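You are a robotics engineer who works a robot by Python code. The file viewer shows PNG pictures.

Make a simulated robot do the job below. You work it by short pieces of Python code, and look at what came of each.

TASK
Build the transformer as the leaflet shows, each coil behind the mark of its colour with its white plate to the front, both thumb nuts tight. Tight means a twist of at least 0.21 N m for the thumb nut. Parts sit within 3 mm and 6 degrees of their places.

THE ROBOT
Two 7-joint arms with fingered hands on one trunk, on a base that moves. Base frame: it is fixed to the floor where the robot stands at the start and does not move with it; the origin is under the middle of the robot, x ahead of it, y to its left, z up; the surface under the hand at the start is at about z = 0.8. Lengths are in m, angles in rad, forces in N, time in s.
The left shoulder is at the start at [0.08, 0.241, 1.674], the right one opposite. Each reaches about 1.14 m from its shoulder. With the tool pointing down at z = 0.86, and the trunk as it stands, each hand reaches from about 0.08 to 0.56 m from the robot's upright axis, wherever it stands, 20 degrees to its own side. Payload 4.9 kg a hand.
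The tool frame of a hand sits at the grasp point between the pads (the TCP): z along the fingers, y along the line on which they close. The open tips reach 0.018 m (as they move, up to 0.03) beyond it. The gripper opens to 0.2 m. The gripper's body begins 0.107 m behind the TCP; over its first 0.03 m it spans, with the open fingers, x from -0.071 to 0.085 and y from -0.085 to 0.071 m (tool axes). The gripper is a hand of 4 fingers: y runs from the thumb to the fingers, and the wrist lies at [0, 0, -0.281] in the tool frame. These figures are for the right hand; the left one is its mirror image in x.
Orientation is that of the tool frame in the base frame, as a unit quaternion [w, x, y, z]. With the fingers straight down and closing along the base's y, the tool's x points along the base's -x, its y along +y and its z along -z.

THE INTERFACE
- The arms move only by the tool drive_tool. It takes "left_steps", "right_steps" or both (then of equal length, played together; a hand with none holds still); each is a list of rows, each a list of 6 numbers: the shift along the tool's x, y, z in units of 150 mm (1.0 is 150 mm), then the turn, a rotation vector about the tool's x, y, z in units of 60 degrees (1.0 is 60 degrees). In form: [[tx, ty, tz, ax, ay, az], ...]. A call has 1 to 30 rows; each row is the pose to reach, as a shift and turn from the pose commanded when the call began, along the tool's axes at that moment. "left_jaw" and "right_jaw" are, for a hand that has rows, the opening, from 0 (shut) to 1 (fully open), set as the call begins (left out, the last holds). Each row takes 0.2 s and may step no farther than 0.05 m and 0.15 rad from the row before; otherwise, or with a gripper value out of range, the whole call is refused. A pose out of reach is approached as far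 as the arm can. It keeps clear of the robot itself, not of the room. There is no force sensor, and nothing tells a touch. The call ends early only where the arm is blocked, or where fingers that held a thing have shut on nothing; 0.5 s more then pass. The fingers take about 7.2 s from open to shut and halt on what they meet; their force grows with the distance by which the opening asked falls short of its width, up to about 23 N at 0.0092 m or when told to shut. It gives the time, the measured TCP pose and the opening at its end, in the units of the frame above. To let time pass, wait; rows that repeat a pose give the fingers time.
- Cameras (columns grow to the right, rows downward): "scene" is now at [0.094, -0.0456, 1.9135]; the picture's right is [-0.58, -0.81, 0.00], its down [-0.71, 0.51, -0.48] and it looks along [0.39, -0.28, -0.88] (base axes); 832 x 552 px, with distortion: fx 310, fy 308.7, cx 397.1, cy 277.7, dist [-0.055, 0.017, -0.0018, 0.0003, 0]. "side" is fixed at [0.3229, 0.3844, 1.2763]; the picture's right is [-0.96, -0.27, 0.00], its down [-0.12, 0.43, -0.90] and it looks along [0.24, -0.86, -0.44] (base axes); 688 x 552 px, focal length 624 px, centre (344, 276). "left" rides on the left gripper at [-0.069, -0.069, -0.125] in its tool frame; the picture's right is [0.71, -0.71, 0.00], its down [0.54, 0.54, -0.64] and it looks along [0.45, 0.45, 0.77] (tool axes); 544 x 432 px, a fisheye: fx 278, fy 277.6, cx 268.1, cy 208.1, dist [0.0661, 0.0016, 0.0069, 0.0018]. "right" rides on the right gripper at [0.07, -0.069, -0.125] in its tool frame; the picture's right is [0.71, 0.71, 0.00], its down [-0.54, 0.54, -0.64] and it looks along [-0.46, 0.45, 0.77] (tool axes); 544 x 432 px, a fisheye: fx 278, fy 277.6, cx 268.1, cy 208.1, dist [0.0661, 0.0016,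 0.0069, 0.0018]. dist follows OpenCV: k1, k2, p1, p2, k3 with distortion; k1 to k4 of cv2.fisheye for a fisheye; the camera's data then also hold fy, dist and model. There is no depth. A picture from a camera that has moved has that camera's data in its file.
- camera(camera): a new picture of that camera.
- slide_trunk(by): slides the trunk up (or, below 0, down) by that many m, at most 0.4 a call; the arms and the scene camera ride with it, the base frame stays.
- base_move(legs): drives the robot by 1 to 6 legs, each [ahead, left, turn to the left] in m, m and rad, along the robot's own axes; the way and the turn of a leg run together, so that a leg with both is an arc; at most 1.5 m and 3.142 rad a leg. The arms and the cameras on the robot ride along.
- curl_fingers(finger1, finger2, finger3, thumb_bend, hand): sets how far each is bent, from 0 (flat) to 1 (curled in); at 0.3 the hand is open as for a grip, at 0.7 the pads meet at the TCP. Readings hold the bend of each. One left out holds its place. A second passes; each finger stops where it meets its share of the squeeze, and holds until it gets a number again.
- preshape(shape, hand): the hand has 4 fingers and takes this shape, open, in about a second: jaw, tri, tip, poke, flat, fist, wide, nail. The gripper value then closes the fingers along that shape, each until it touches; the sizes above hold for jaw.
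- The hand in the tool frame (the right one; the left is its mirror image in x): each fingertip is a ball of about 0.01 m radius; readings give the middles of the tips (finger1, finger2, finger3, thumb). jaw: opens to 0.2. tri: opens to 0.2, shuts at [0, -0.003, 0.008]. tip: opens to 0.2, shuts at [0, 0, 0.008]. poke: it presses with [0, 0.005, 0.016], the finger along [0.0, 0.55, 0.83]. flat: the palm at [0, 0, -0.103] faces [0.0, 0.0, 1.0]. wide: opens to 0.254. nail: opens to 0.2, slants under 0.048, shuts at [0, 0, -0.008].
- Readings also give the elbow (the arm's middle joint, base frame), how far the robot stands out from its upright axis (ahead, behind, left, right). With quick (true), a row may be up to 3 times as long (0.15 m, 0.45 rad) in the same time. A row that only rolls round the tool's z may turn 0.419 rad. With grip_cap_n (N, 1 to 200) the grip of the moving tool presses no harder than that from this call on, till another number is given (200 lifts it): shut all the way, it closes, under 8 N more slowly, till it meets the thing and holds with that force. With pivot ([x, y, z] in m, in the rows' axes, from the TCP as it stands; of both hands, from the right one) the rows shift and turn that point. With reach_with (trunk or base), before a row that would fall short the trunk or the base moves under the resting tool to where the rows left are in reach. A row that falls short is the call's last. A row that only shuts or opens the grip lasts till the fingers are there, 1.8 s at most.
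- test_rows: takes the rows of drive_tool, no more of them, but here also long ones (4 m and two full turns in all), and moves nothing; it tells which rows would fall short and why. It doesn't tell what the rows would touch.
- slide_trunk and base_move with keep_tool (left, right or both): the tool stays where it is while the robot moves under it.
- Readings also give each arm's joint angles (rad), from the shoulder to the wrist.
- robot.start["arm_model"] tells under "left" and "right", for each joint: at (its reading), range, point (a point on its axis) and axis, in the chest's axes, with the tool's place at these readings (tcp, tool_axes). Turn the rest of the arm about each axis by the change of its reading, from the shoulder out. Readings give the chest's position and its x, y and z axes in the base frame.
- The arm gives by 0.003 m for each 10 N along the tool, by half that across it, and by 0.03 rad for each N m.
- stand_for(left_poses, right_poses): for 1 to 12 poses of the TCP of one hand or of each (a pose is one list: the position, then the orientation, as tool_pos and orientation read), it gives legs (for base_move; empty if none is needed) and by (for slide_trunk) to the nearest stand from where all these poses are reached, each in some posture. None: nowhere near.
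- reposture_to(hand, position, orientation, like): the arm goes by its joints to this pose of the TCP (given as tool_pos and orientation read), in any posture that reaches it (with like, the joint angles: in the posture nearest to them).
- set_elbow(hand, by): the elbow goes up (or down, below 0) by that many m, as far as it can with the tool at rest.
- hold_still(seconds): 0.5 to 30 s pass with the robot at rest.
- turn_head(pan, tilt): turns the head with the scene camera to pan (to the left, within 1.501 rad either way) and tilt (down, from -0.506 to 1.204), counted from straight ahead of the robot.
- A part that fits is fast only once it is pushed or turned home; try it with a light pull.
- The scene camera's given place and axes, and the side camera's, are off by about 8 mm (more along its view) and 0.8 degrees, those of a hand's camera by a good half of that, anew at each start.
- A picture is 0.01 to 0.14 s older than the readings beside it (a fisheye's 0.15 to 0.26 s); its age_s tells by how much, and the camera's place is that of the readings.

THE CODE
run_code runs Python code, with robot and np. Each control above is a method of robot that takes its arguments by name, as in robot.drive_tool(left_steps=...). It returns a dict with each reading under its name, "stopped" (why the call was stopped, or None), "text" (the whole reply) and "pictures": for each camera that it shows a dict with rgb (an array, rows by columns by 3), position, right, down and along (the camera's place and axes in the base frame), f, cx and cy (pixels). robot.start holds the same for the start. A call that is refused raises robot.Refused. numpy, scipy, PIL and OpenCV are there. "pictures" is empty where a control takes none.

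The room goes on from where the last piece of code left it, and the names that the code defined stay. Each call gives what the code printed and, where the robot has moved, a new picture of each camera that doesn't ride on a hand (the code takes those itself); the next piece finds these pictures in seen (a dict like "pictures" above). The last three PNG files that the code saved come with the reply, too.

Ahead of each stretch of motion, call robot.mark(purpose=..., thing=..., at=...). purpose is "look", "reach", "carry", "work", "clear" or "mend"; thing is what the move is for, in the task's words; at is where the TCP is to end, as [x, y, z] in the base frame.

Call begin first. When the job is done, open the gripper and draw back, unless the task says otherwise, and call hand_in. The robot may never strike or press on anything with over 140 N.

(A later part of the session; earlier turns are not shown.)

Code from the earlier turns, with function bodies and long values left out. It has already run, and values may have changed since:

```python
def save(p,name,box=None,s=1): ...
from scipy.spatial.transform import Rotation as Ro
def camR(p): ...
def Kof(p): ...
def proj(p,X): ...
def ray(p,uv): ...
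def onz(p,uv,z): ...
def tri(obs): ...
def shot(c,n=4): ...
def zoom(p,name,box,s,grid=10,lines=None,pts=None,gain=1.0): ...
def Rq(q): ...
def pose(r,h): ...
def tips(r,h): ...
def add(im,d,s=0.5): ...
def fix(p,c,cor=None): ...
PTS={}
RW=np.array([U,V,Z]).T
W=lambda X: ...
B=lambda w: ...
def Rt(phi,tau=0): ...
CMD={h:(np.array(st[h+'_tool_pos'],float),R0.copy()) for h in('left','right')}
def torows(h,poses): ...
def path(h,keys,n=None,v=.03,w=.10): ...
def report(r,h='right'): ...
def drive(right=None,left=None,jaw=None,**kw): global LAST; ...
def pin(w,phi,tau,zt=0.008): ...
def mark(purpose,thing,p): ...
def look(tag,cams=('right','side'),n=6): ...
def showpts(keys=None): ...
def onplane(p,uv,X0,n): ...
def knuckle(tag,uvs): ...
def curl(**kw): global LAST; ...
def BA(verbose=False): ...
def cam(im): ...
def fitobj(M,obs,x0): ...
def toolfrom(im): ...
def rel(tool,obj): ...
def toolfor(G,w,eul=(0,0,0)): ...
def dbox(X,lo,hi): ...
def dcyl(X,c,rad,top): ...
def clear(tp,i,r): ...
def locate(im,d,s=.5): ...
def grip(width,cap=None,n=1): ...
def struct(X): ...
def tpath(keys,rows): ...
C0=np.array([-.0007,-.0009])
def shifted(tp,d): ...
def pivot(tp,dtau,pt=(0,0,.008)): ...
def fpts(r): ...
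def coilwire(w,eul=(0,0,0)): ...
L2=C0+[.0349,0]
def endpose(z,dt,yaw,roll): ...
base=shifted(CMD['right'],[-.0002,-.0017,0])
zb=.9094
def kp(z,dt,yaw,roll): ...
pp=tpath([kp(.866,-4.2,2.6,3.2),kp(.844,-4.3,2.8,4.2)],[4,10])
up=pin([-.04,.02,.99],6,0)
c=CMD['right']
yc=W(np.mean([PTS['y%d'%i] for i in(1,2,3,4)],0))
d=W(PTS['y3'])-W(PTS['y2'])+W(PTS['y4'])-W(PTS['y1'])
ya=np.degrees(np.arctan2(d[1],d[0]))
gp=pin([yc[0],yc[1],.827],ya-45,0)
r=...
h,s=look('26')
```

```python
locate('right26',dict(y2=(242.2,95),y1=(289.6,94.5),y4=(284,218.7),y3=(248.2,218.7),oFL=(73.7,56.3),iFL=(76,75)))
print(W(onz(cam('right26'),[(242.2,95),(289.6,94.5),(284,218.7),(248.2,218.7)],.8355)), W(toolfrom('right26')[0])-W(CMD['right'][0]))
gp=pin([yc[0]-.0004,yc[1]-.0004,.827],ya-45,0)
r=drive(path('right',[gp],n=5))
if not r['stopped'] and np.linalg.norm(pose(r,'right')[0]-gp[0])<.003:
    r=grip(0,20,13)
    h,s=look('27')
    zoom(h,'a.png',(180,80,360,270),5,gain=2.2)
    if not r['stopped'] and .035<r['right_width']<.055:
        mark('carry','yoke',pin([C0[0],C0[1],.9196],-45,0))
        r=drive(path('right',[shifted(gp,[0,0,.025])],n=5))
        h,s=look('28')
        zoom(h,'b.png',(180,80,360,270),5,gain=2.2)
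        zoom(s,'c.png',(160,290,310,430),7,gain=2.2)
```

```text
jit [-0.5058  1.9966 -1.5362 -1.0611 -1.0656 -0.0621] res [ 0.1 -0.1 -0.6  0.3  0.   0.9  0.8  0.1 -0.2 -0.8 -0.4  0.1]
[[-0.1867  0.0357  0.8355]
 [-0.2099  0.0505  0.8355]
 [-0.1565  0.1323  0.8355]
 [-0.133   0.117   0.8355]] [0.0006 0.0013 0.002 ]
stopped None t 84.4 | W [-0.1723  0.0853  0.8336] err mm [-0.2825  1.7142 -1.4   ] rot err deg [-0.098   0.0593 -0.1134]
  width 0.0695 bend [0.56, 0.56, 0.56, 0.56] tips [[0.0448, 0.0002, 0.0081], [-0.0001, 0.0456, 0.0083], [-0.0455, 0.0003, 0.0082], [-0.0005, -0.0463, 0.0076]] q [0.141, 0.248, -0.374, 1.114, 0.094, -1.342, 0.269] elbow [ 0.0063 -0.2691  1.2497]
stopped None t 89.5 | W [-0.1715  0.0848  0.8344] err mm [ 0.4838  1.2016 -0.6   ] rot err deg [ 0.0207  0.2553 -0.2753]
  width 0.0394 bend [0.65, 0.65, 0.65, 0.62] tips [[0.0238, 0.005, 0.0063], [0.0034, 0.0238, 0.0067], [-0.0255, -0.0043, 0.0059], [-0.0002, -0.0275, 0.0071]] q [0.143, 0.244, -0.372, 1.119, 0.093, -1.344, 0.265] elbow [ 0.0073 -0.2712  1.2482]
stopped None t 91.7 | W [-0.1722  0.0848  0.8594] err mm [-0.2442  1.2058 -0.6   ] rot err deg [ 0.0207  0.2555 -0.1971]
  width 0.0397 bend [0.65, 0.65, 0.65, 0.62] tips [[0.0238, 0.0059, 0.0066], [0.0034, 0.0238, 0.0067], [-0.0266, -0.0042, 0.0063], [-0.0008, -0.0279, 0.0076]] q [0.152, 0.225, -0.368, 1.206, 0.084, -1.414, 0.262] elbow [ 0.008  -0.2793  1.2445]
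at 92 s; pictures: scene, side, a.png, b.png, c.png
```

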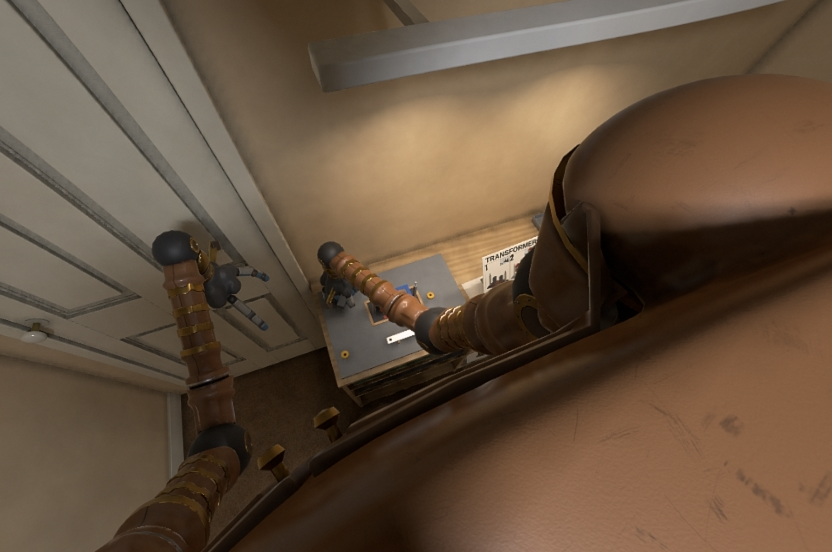

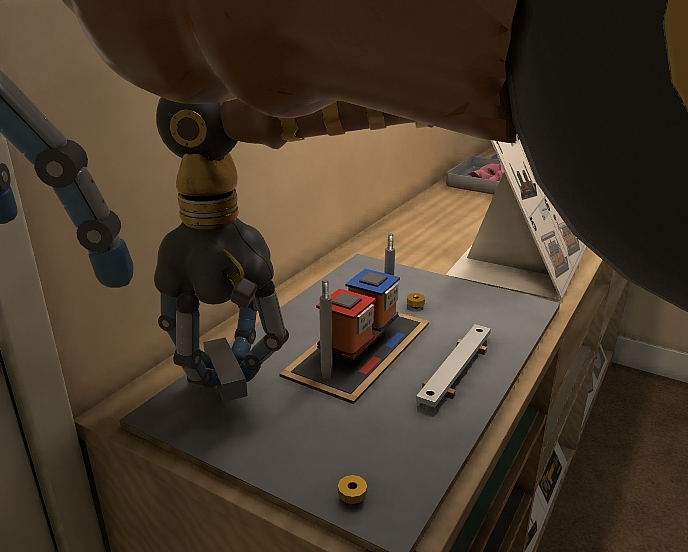

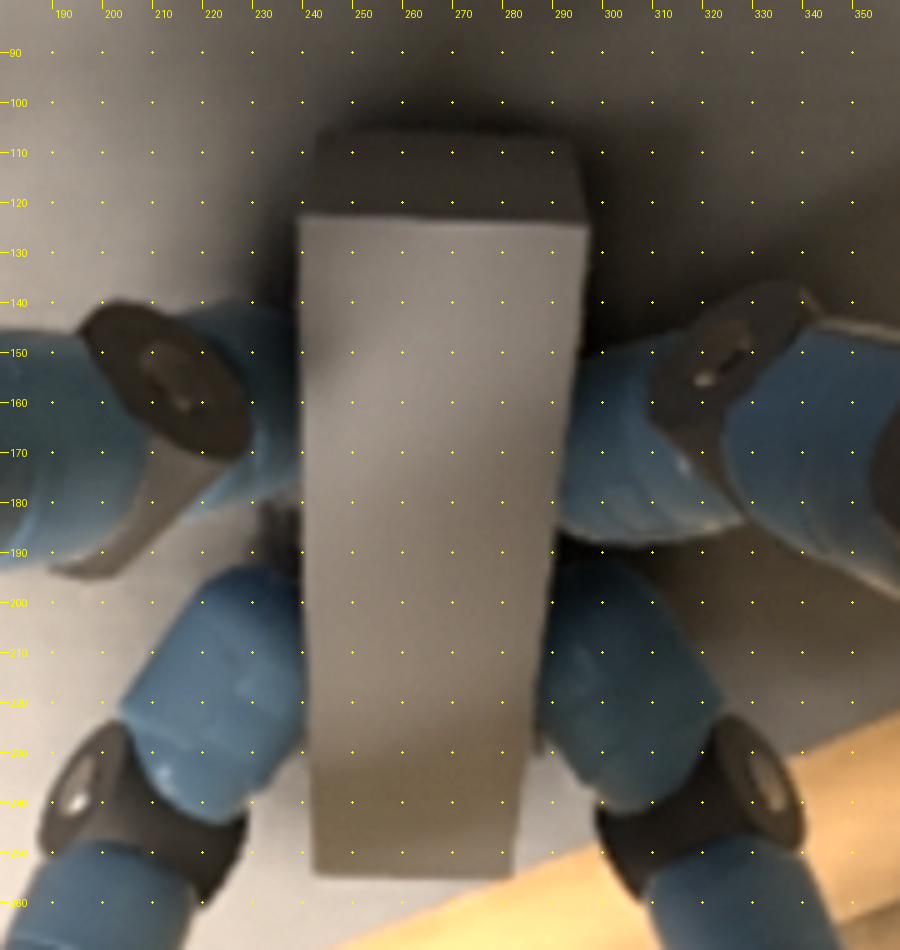

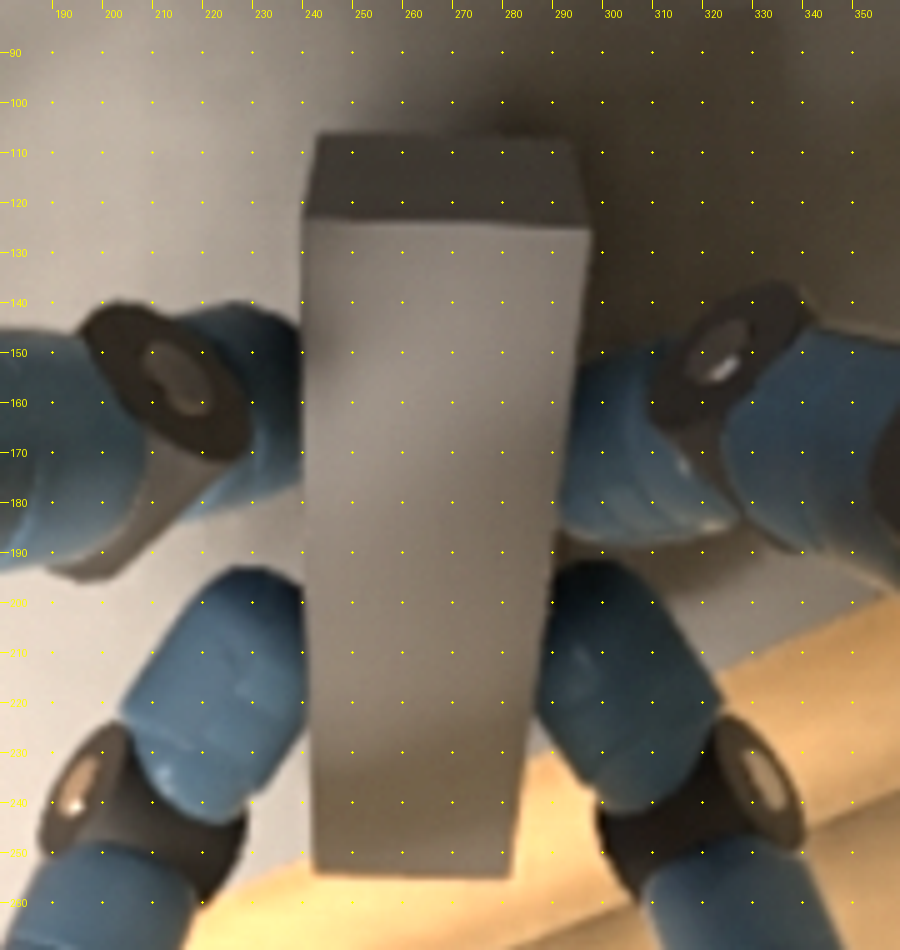

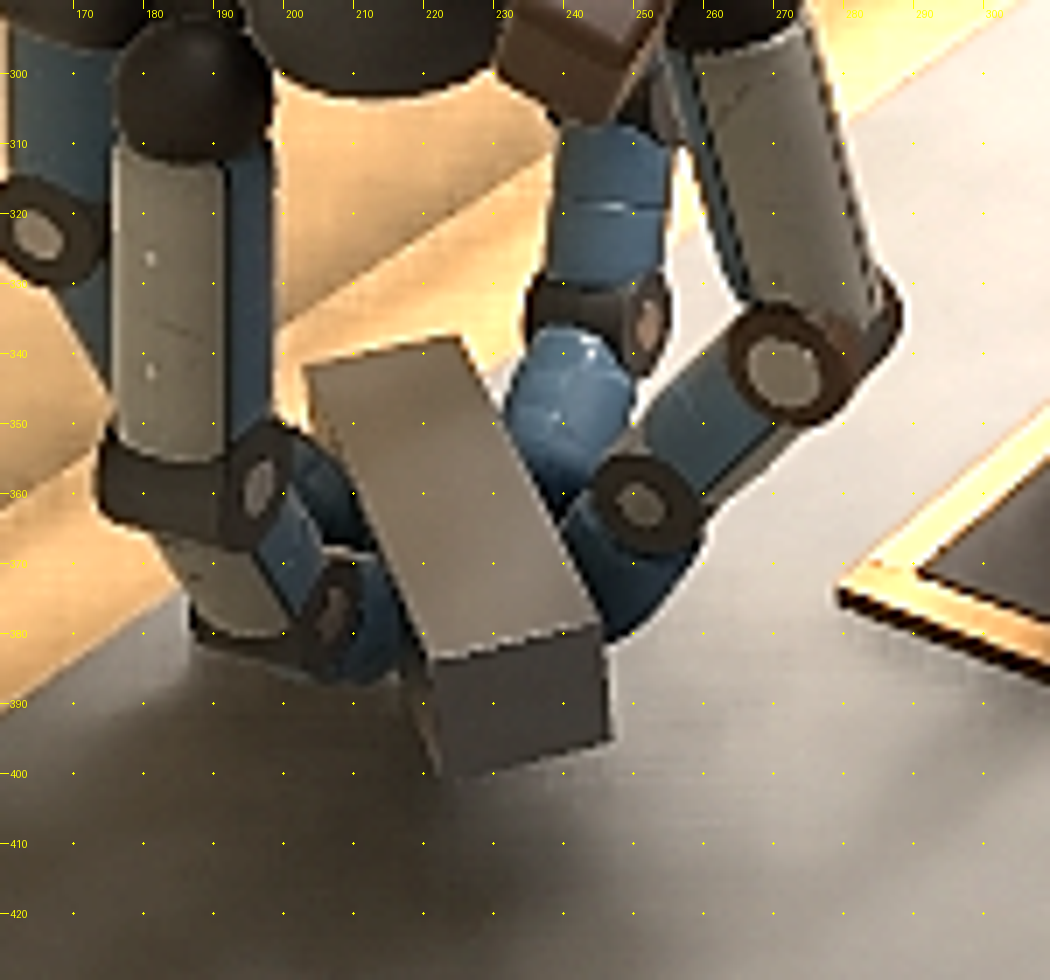

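```python
def boxmodel(L,Wd,H):
    M={}
    for n,(sx,sy) in dict(FL=(-1,-1),FR=(1,-1),BR=(1,1),BL=(-1,1)).items():
        M['t'+n]=np.array([sx*L/2,sy*Wd/2,H]); M['b'+n]=np.array([sx*L/2,sy*Wd/2,0])
    return M
YOKE=boxmodel(.0974,.0276,.0236)
o28=dict(tFL=(239.7,123),tBL=(297.7,125.5),tBR=(281.8,255.3),tFR=(242,254.5),bFL=(243,105.7),bBL=(293.8,107.5))
s28=dict(tBL=(221.6,384),tFL=(245.7,378),tFR=(224.8,337.2),tBR=(202.8,342),bBL=(222.7,401),bFL=(247,395.2))
ob=fitobj(YOKE,[('right28',o28,1)],np.array([-.17,.08,.83,0,0,57]))
G=rel(toolfrom('right28'),ob); print(G)
ob2=fitobj(YOKE,[('side28',s28,1)],np.array([-.17,.08,.83,0,0,57])); print(rel(CMD['right'],ob2))
r=drive(path('right',[toolfor(G,[-.155,.085,.90],(0,0,48)),toolfor(G,[-.06,.072,.95],(0,0,16)),toolfor(G,[-.004,.022,.945],(0,0,1)),toolfor(G,[C0[0],C0[1],.925]),toolfor(G,[*C0,.9085])],n=19))
h,s=look('29')
zoom(h,'a.png',(0,0,544,432),2.5,grid=50,pts=[PTS[k] for k in('pL','pR','nutB','oBL','oFL','oBR','oFR','hL','hR','mBR')],gain=1.3)
zoom(h,'b.png',(170,0,370,300),4.5,gain=1.7)
zoom(s,'c.png',(300,215,420,335),9,gain=2)
```

```text
obj W [-0.1698  0.0851  0.8386] deg [-0.2784  1.1761 54.1505] res [-0.   0.1  0.1 -0.  -0.2  0.2  0.2 -0.1  0.1 -0.2 -0.2  0.1]
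(array([-0.0017,  0.0001,  0.0207]), array([[-0.7379,  0.6749, -0.0081],
       [ 0.6747,  0.7379,  0.0163],
       [ 0.017 ,  0.0065, -0.9998]]))
obj W [-0.1639  0.0921  0.8323] deg [ 0.4816  0.9579 54.513 ] res [-0.2 -0.3 -0.1  0.1 -0.1  0.1  0.  -0.2  0.4  0.1 -0.1  0.1]
(array([-0.0097,  0.0066,  0.0277]), array([[-0.7371,  0.6756, -0.018 ],
       [ 0.6756,  0.7372,  0.0051],
       [ 0.0167, -0.0084, -0.9998]]))
stopped None t 96.0 | W [-0.0019 -0.0002  0.9268] err mm [ 0.4929 -0.2223 -2.3871] rot err deg [-0.0684 -0.1812  0.1084]
  width 0.0397 bend [0.65, 0.65, 0.65, 0.62] tips [[0.0238, 0.0059, 0.0066], [0.0034, 0.0238, 0.0067], [-0.0266, -0.0042, 0.0063], [-0.0008, -0.0279, 0.0076]] q [0.314, -0.098, -0.14, 1.733, -0.033, -1.63, 0.834] elbow [ 0.0341 -0.4174  1.2264]
at 96 s; pictures: scene, side, a.png, b.png, c.png
```

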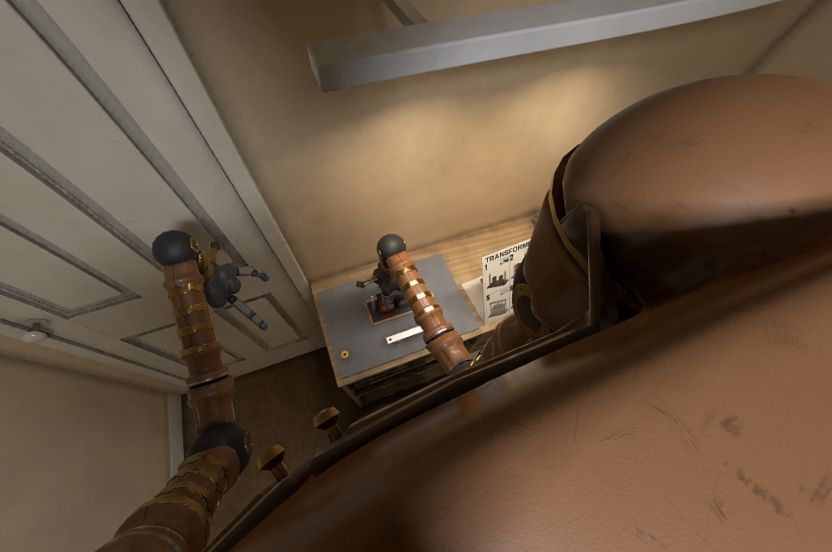

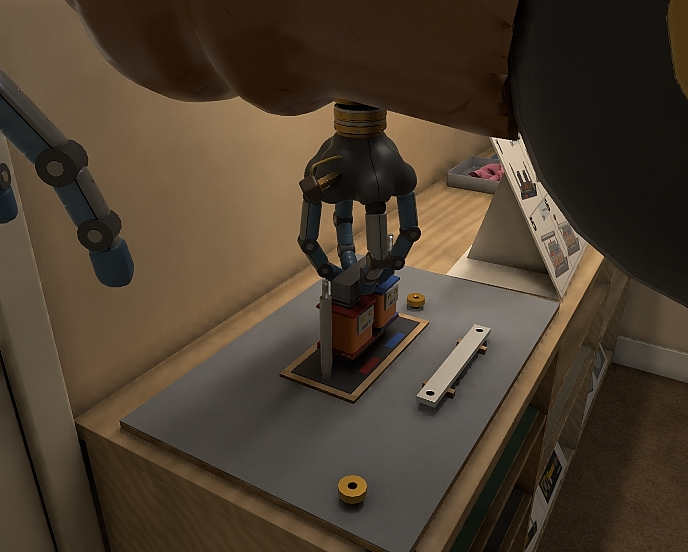

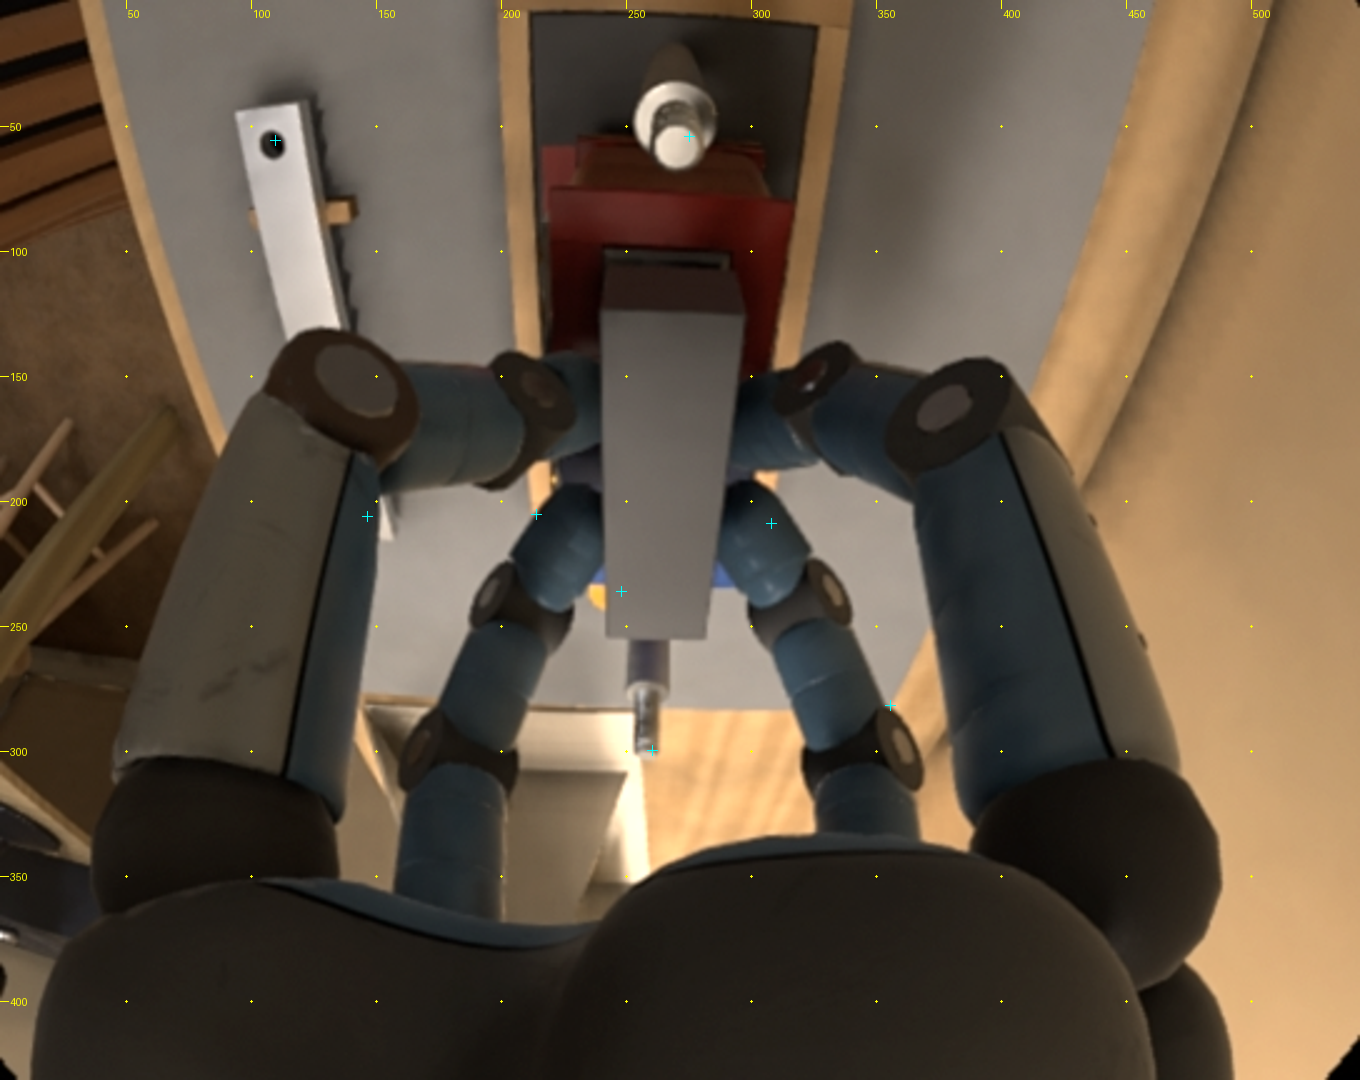

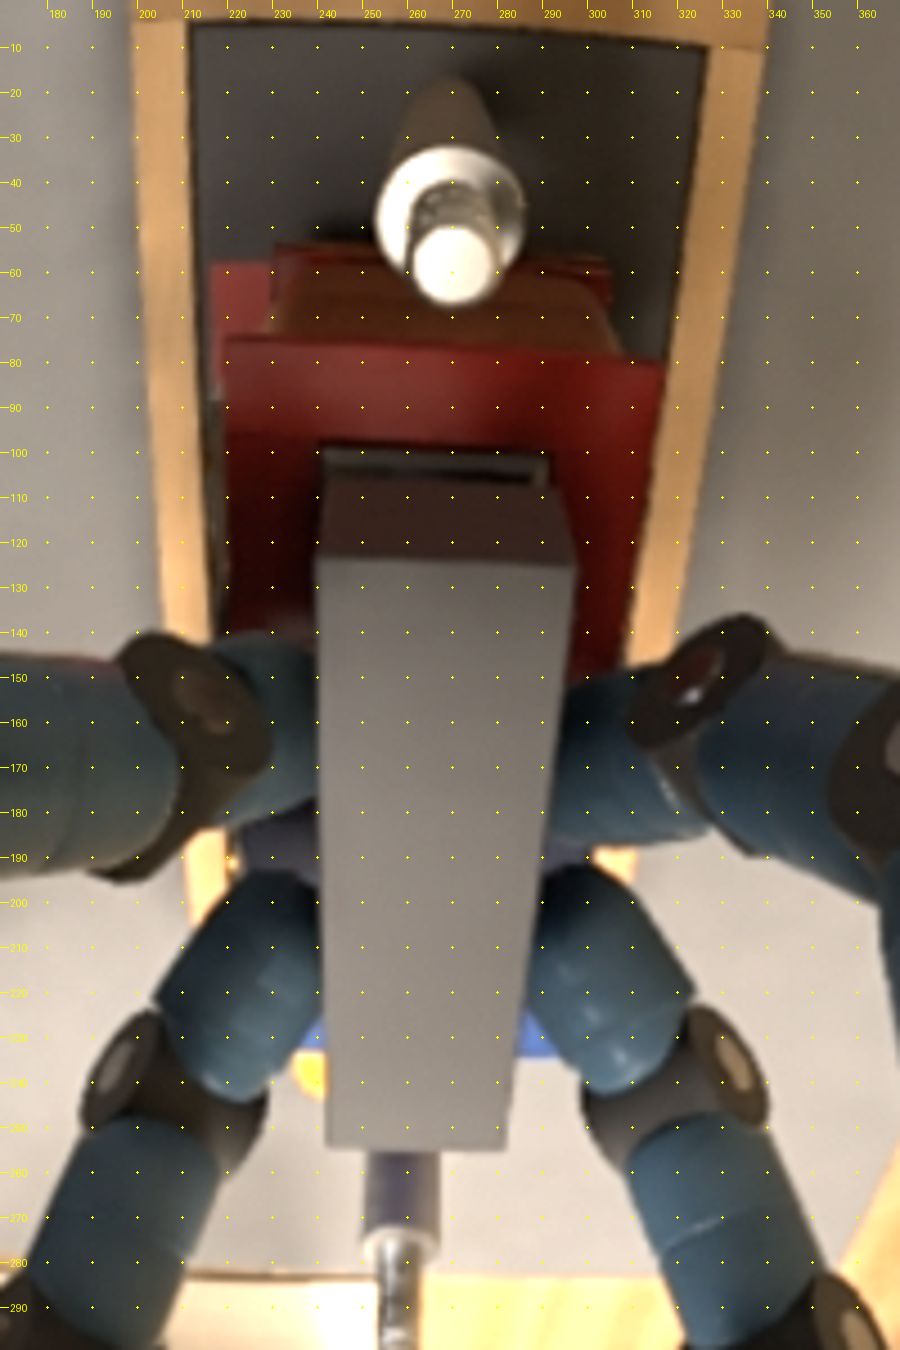

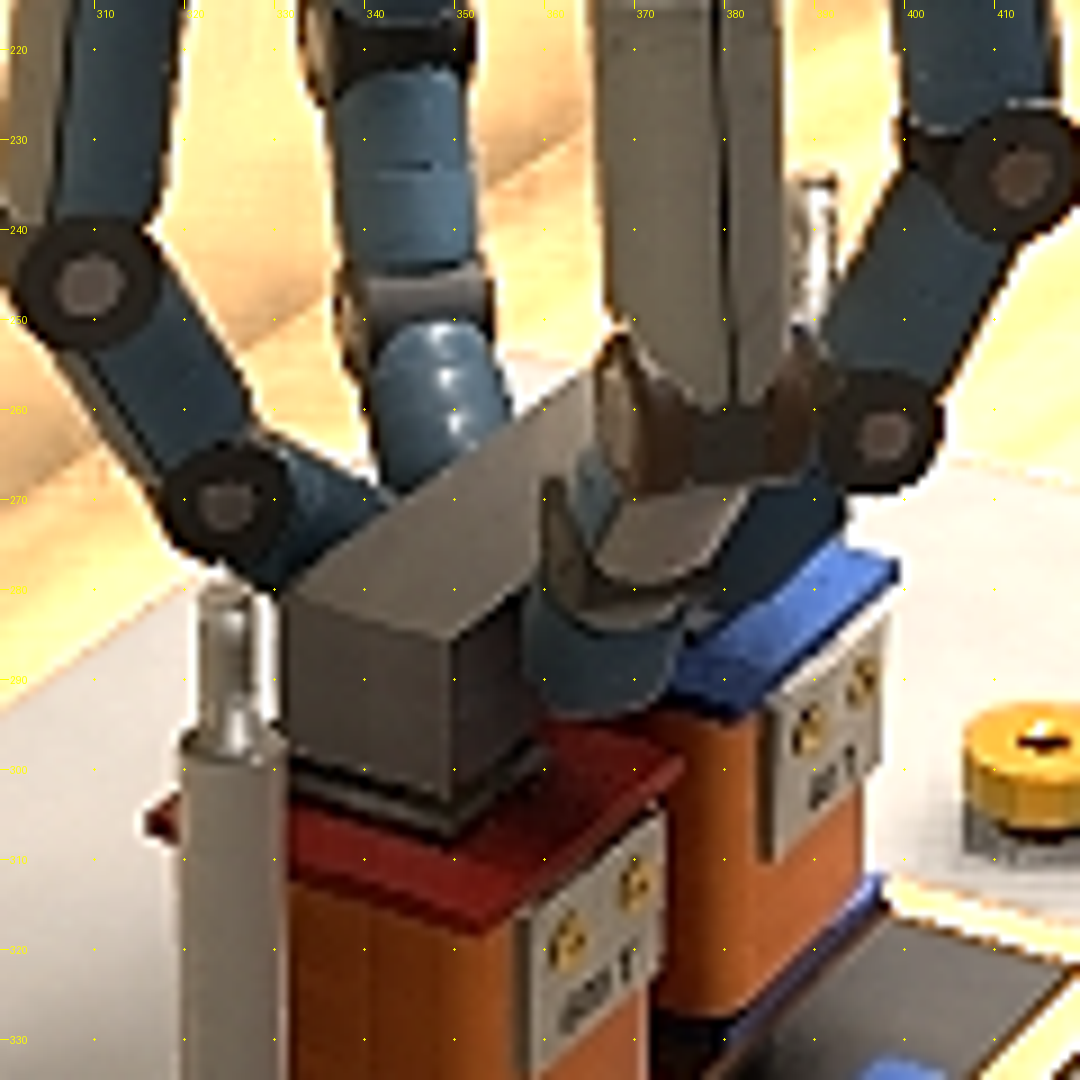

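```python
locate('right29',dict(iFL=(211.3,4.5),iBL=(326.7,9.8),pL=(270.2,58.3),sL=(269.5,47.8),sR=(258.5,276),pR=(258,300),hL=(108.5,57),t1BL=(289.3,104.5)))
o29=dict(tFL=(239.6,123),tBL=(297.8,125.5),tBR=(282,255.3),tFR=(241.8,254.3),bFL=(242.7,105.7),bBL=(293.8,107.5))
s29=dict(tFL=(349.7,285.7),bFL=(349.5,303.7),tBL=(330.7,280.3))
ob=fitobj(YOKE,[('right29',o29,1)],np.array([0,0,.9,0,0,0]))
ob=fitobj(YOKE,[('right29',o29,1),('side29',s29,2)],np.array([0,0,.9,0,0,0]))
print(C0,W(toolfrom('right29')[0])-W(CMD['right'][0]))
```

```text
jit [ 1.6585 -0.9223 -1.0478  0.0095  0.273  -0.1665] res [ 0.3 -0.3 -0.3 -0.1  0.4 -0.6  0.3  0.   0.   0.1  0.1  0.2  0.   0.4 -0.9  0.3]
obj W [0.0006 0.0005 0.9078] deg [-0.1104  0.0779  0.1158] res [-0.   0.2 -0.   0.  -0.4  0.1  0.4  0.1  0.2 -0.3 -0.2 -0. ]
obj W [0.001  0.0006 0.9072] deg [ 0.3134 -0.1572  0.1174] res [ 0.  -0.1 -0.3 -0.1 -0.5  0.   0.4 -0.2  0.6 -0.3 -0.2  0.2  0.4  0.4  0.5 -1.1 -0.7  0.3]
[-0.0007 -0.0009] [ 0.0015  0.0014 -0.0009]
at 96 s; pictures: none, as the robot has not moved
```

```python
c=shifted(CMD['right'],[-.0015,-.0013,0])
r=drive(tpath([shifted(c,[0,0,-.001]),shifted(c,[0,0,-.004])],[2,5]))
h,s=look('30')
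def boxwire(M,w,eul=(0,0,0)):
    R=RW@Ro.from_euler('xyz',eul,degrees=True).as_matrix(); t=B(w); Q=lambda k:R@M[k]+t
    return [[Q('t'+n) for n in('FL','FR','BR','BL','FL')],[Q('b'+n) for n in('BL','FL','FR')],[Q('tFL'),Q('bFL')]]
zoom(s,'a.png',(300,215,420,335),9,gain=2,lines=boxwire(YOKE,[*C0,.9041]))
mark('clear','yoke',pin([C0[0],C0[1],.97],-43,0))
r=grip(.064)
h,s=look('31')
zoom(h,'b.png',(170,0,370,310),4.5,gain=1.7)
zoom(s,'c.png',(300,215,420,335),9,gain=2,lines=boxwire(YOKE,[*C0,.9041]))
```

```text
stopped None t 97.5 | W [-0.0042 -0.0011  0.9247] err mm [-0.361   0.2121 -0.4871] rot err deg [-0.0684 -0.1812  0.1084]
  width 0.0397 bend [0.65, 0.65, 0.65, 0.62] tips [[0.0238, 0.0059, 0.0066], [0.0034, 0.0238, 0.0067], [-0.0245, -0.0036, 0.0058], [-0.0008, -0.0279, 0.0076]] q [0.312, -0.099, -0.141, 1.73, -0.033, -1.623, 0.838] elbow [ 0.0331 -0.4175  1.2263]
stopped None t 98.9 | W [-0.0043 -0.0012  0.9248] err mm [-0.4304  0.0889 -0.3871] rot err deg [-0.0694 -0.1812  0.2185]
  width 0.0643 bend [0.57, 0.57, 0.57, 0.57] tips [[0.0421, 0.0012, 0.0083], [0.0004, 0.0408, 0.0081], [-0.0423, 0.0001, 0.0085], [0.0, -0.0413, 0.0076]] q [0.312, -0.101, -0.141, 1.728, -0.033, -1.621, 0.838] elbow [ 0.0331 -0.4175  1.2263]
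at 99 s; pictures: scene, side, a.png, b.png, c.png
```

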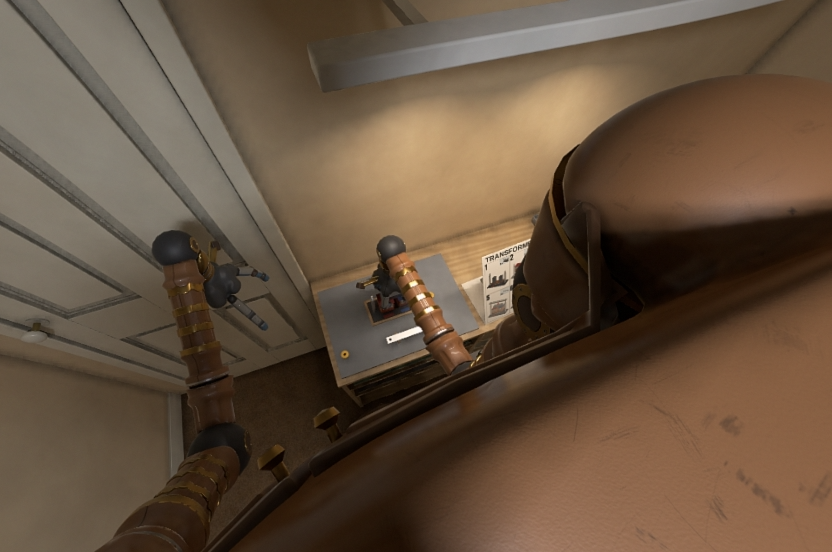

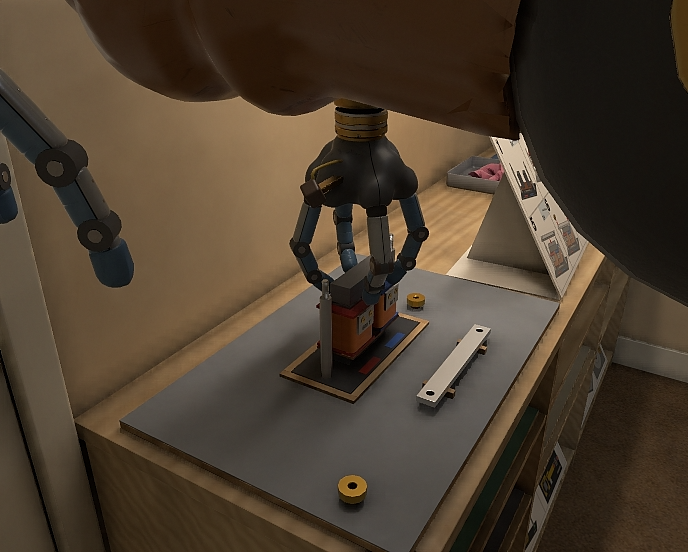

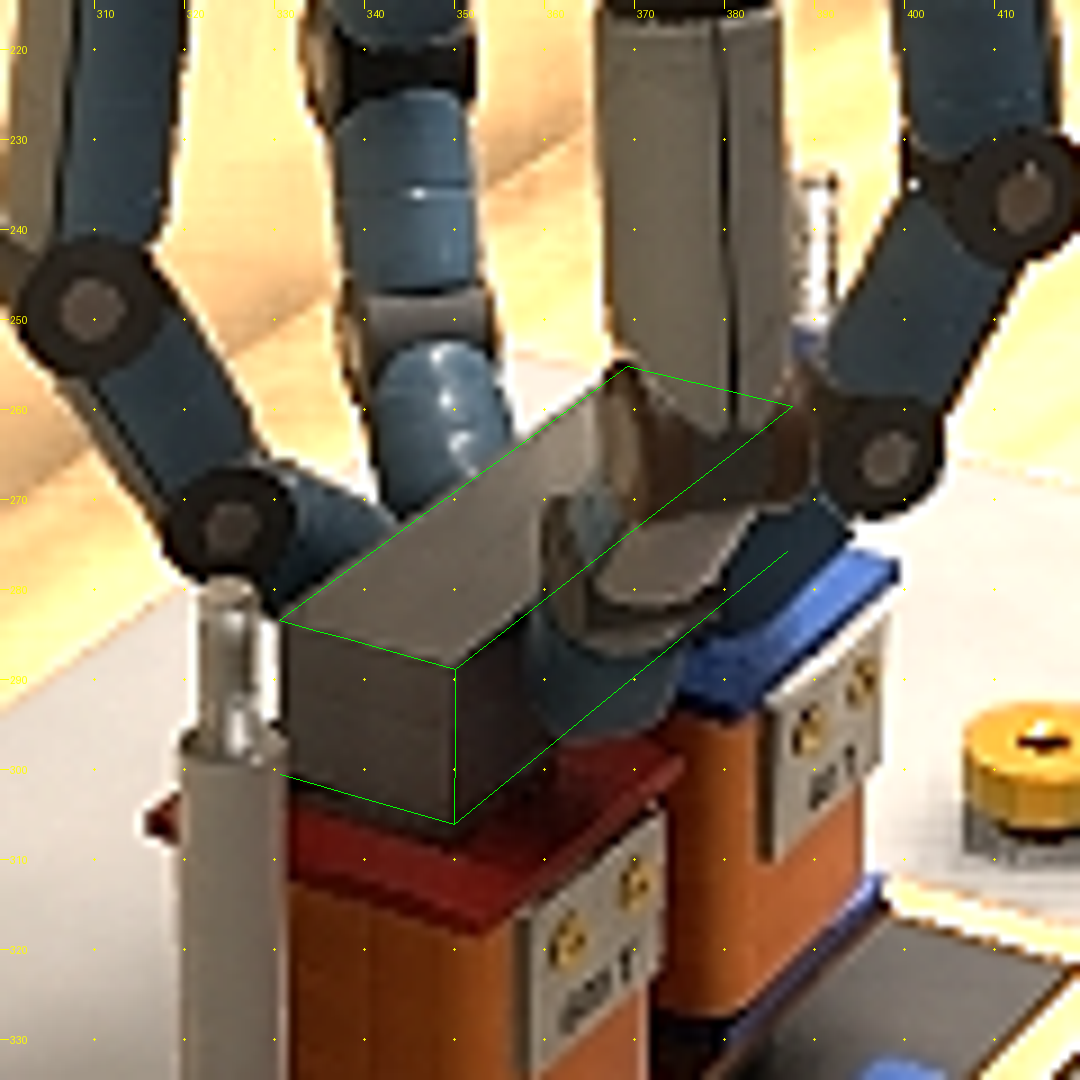

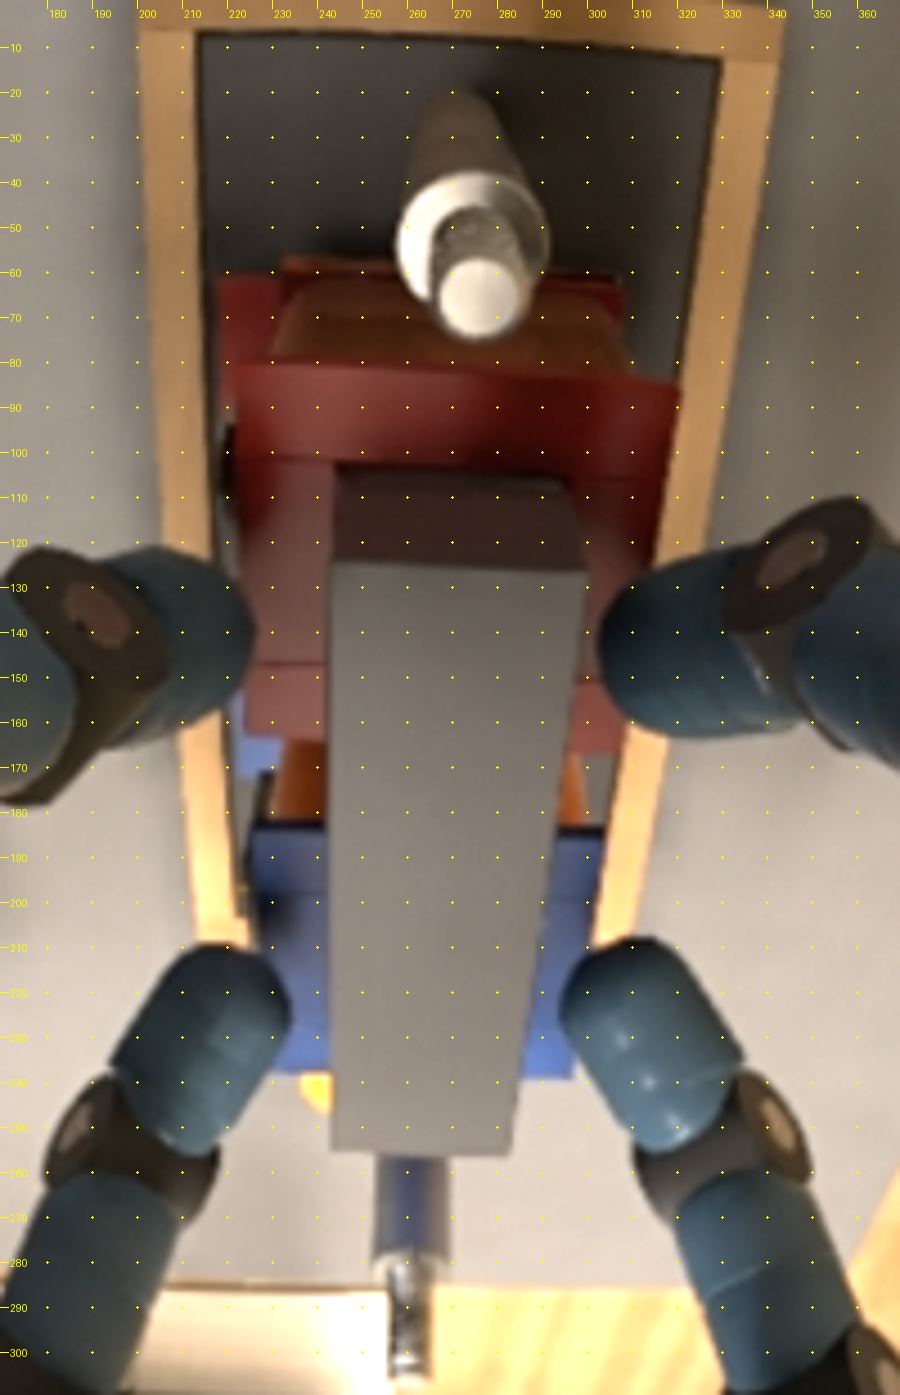

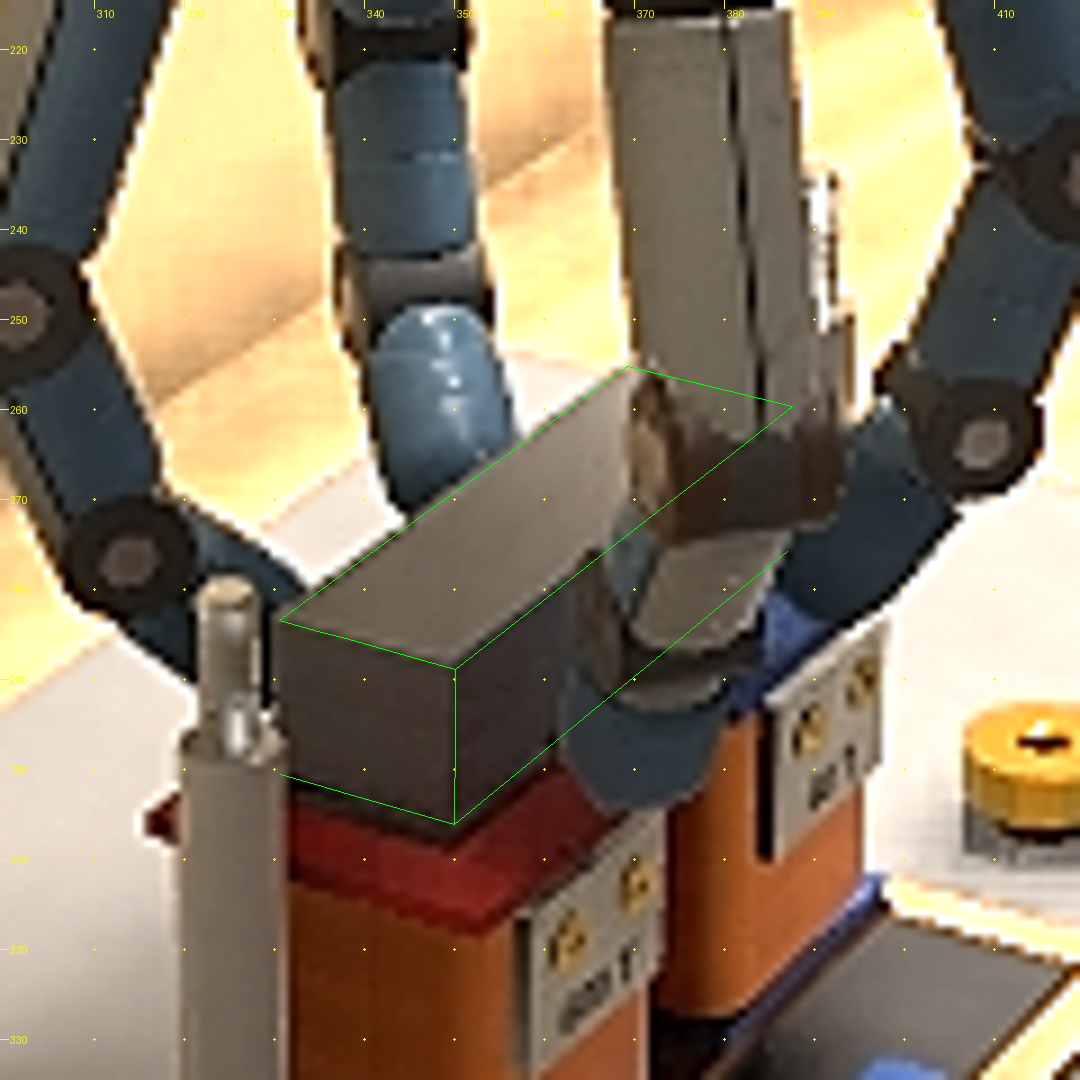

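```python
zt=PTS['hL'][2]
print(W(onz(cam('side0'),[(415.8,395),(434.7,401.7),(490.7,327.7),(474.3,323.2)],zt)))
print([proj(cam('side0'),onz(cam('side0'),[(434.7,401.7)],zt)[0]-[0,0,d])[0] for d in(.006,.007,.008)])
bc=W((PTS['hL']+PTS['hR'])/2); print(bc)
BIAS=np.array([.0008,.0011,-.0006])
CMD['right']=shifted(CMD['right'],BIAS)
gp=pin([bc[0],bc[1],.8255],-45,0)
mark('reach','clamp bar',gp)
r=drive(path('right',[pin([0,-.002,.945],-43,0),pin([.006,-.05,.955],-44,0),pin([.016,-.118,.925],-45,0),pin([bc[0],bc[1],.875],-45,0),pin([bc[0],bc[1],.848],-45,0)],n=15),jaw=.3)
h,s=look('32')
zoom(h,'a.png',(0,0,544,432),2.5,grid=50,pts=[PTS[k] for k in('pL','pR','nutB','oBL','oFL','oBR','oFR','hL','hR','mBR')],gain=1.2)
zoom(h,'b.png',(190,10,400,300),4.5,gain=1.1)
zoom(s,'c.png',(390,290,520,420),8,gain=1.6,pts=tips(r,'right'))
```

```text
[[-0.0756 -0.1189  0.829 ]
 [-0.0759 -0.1426  0.829 ]
 [ 0.1148 -0.143   0.829 ]
 [ 0.1147 -0.1194  0.829 ]]
[array([434.3534, 405.9387]), array([434.2959, 406.642 ]), array([434.2385, 407.3446])]
[ 0.0185 -0.1307  0.829 ]
stopped None t 102.9 | W [ 0.0184 -0.1313  0.8556] err mm [-0.1628 -0.5668 -0.4   ] rot err deg [0.1979 0.1157 0.0505]
  width 0.058 bend [0.58, 0.58, 0.58, 0.59] tips [[0.0395, 0.0009, 0.0083], [-0.0002, 0.0396, 0.0083], [-0.0401, 0.0004, 0.009], [0.0003, -0.0398, 0.009]] q [0.227, -0.365, -0.016, 1.784, -0.003, -1.412, 0.845] elbow [ 0.0441 -0.5364  1.2404]
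at 103 s; pictures: scene, side, a.png, b.png, c.png
```

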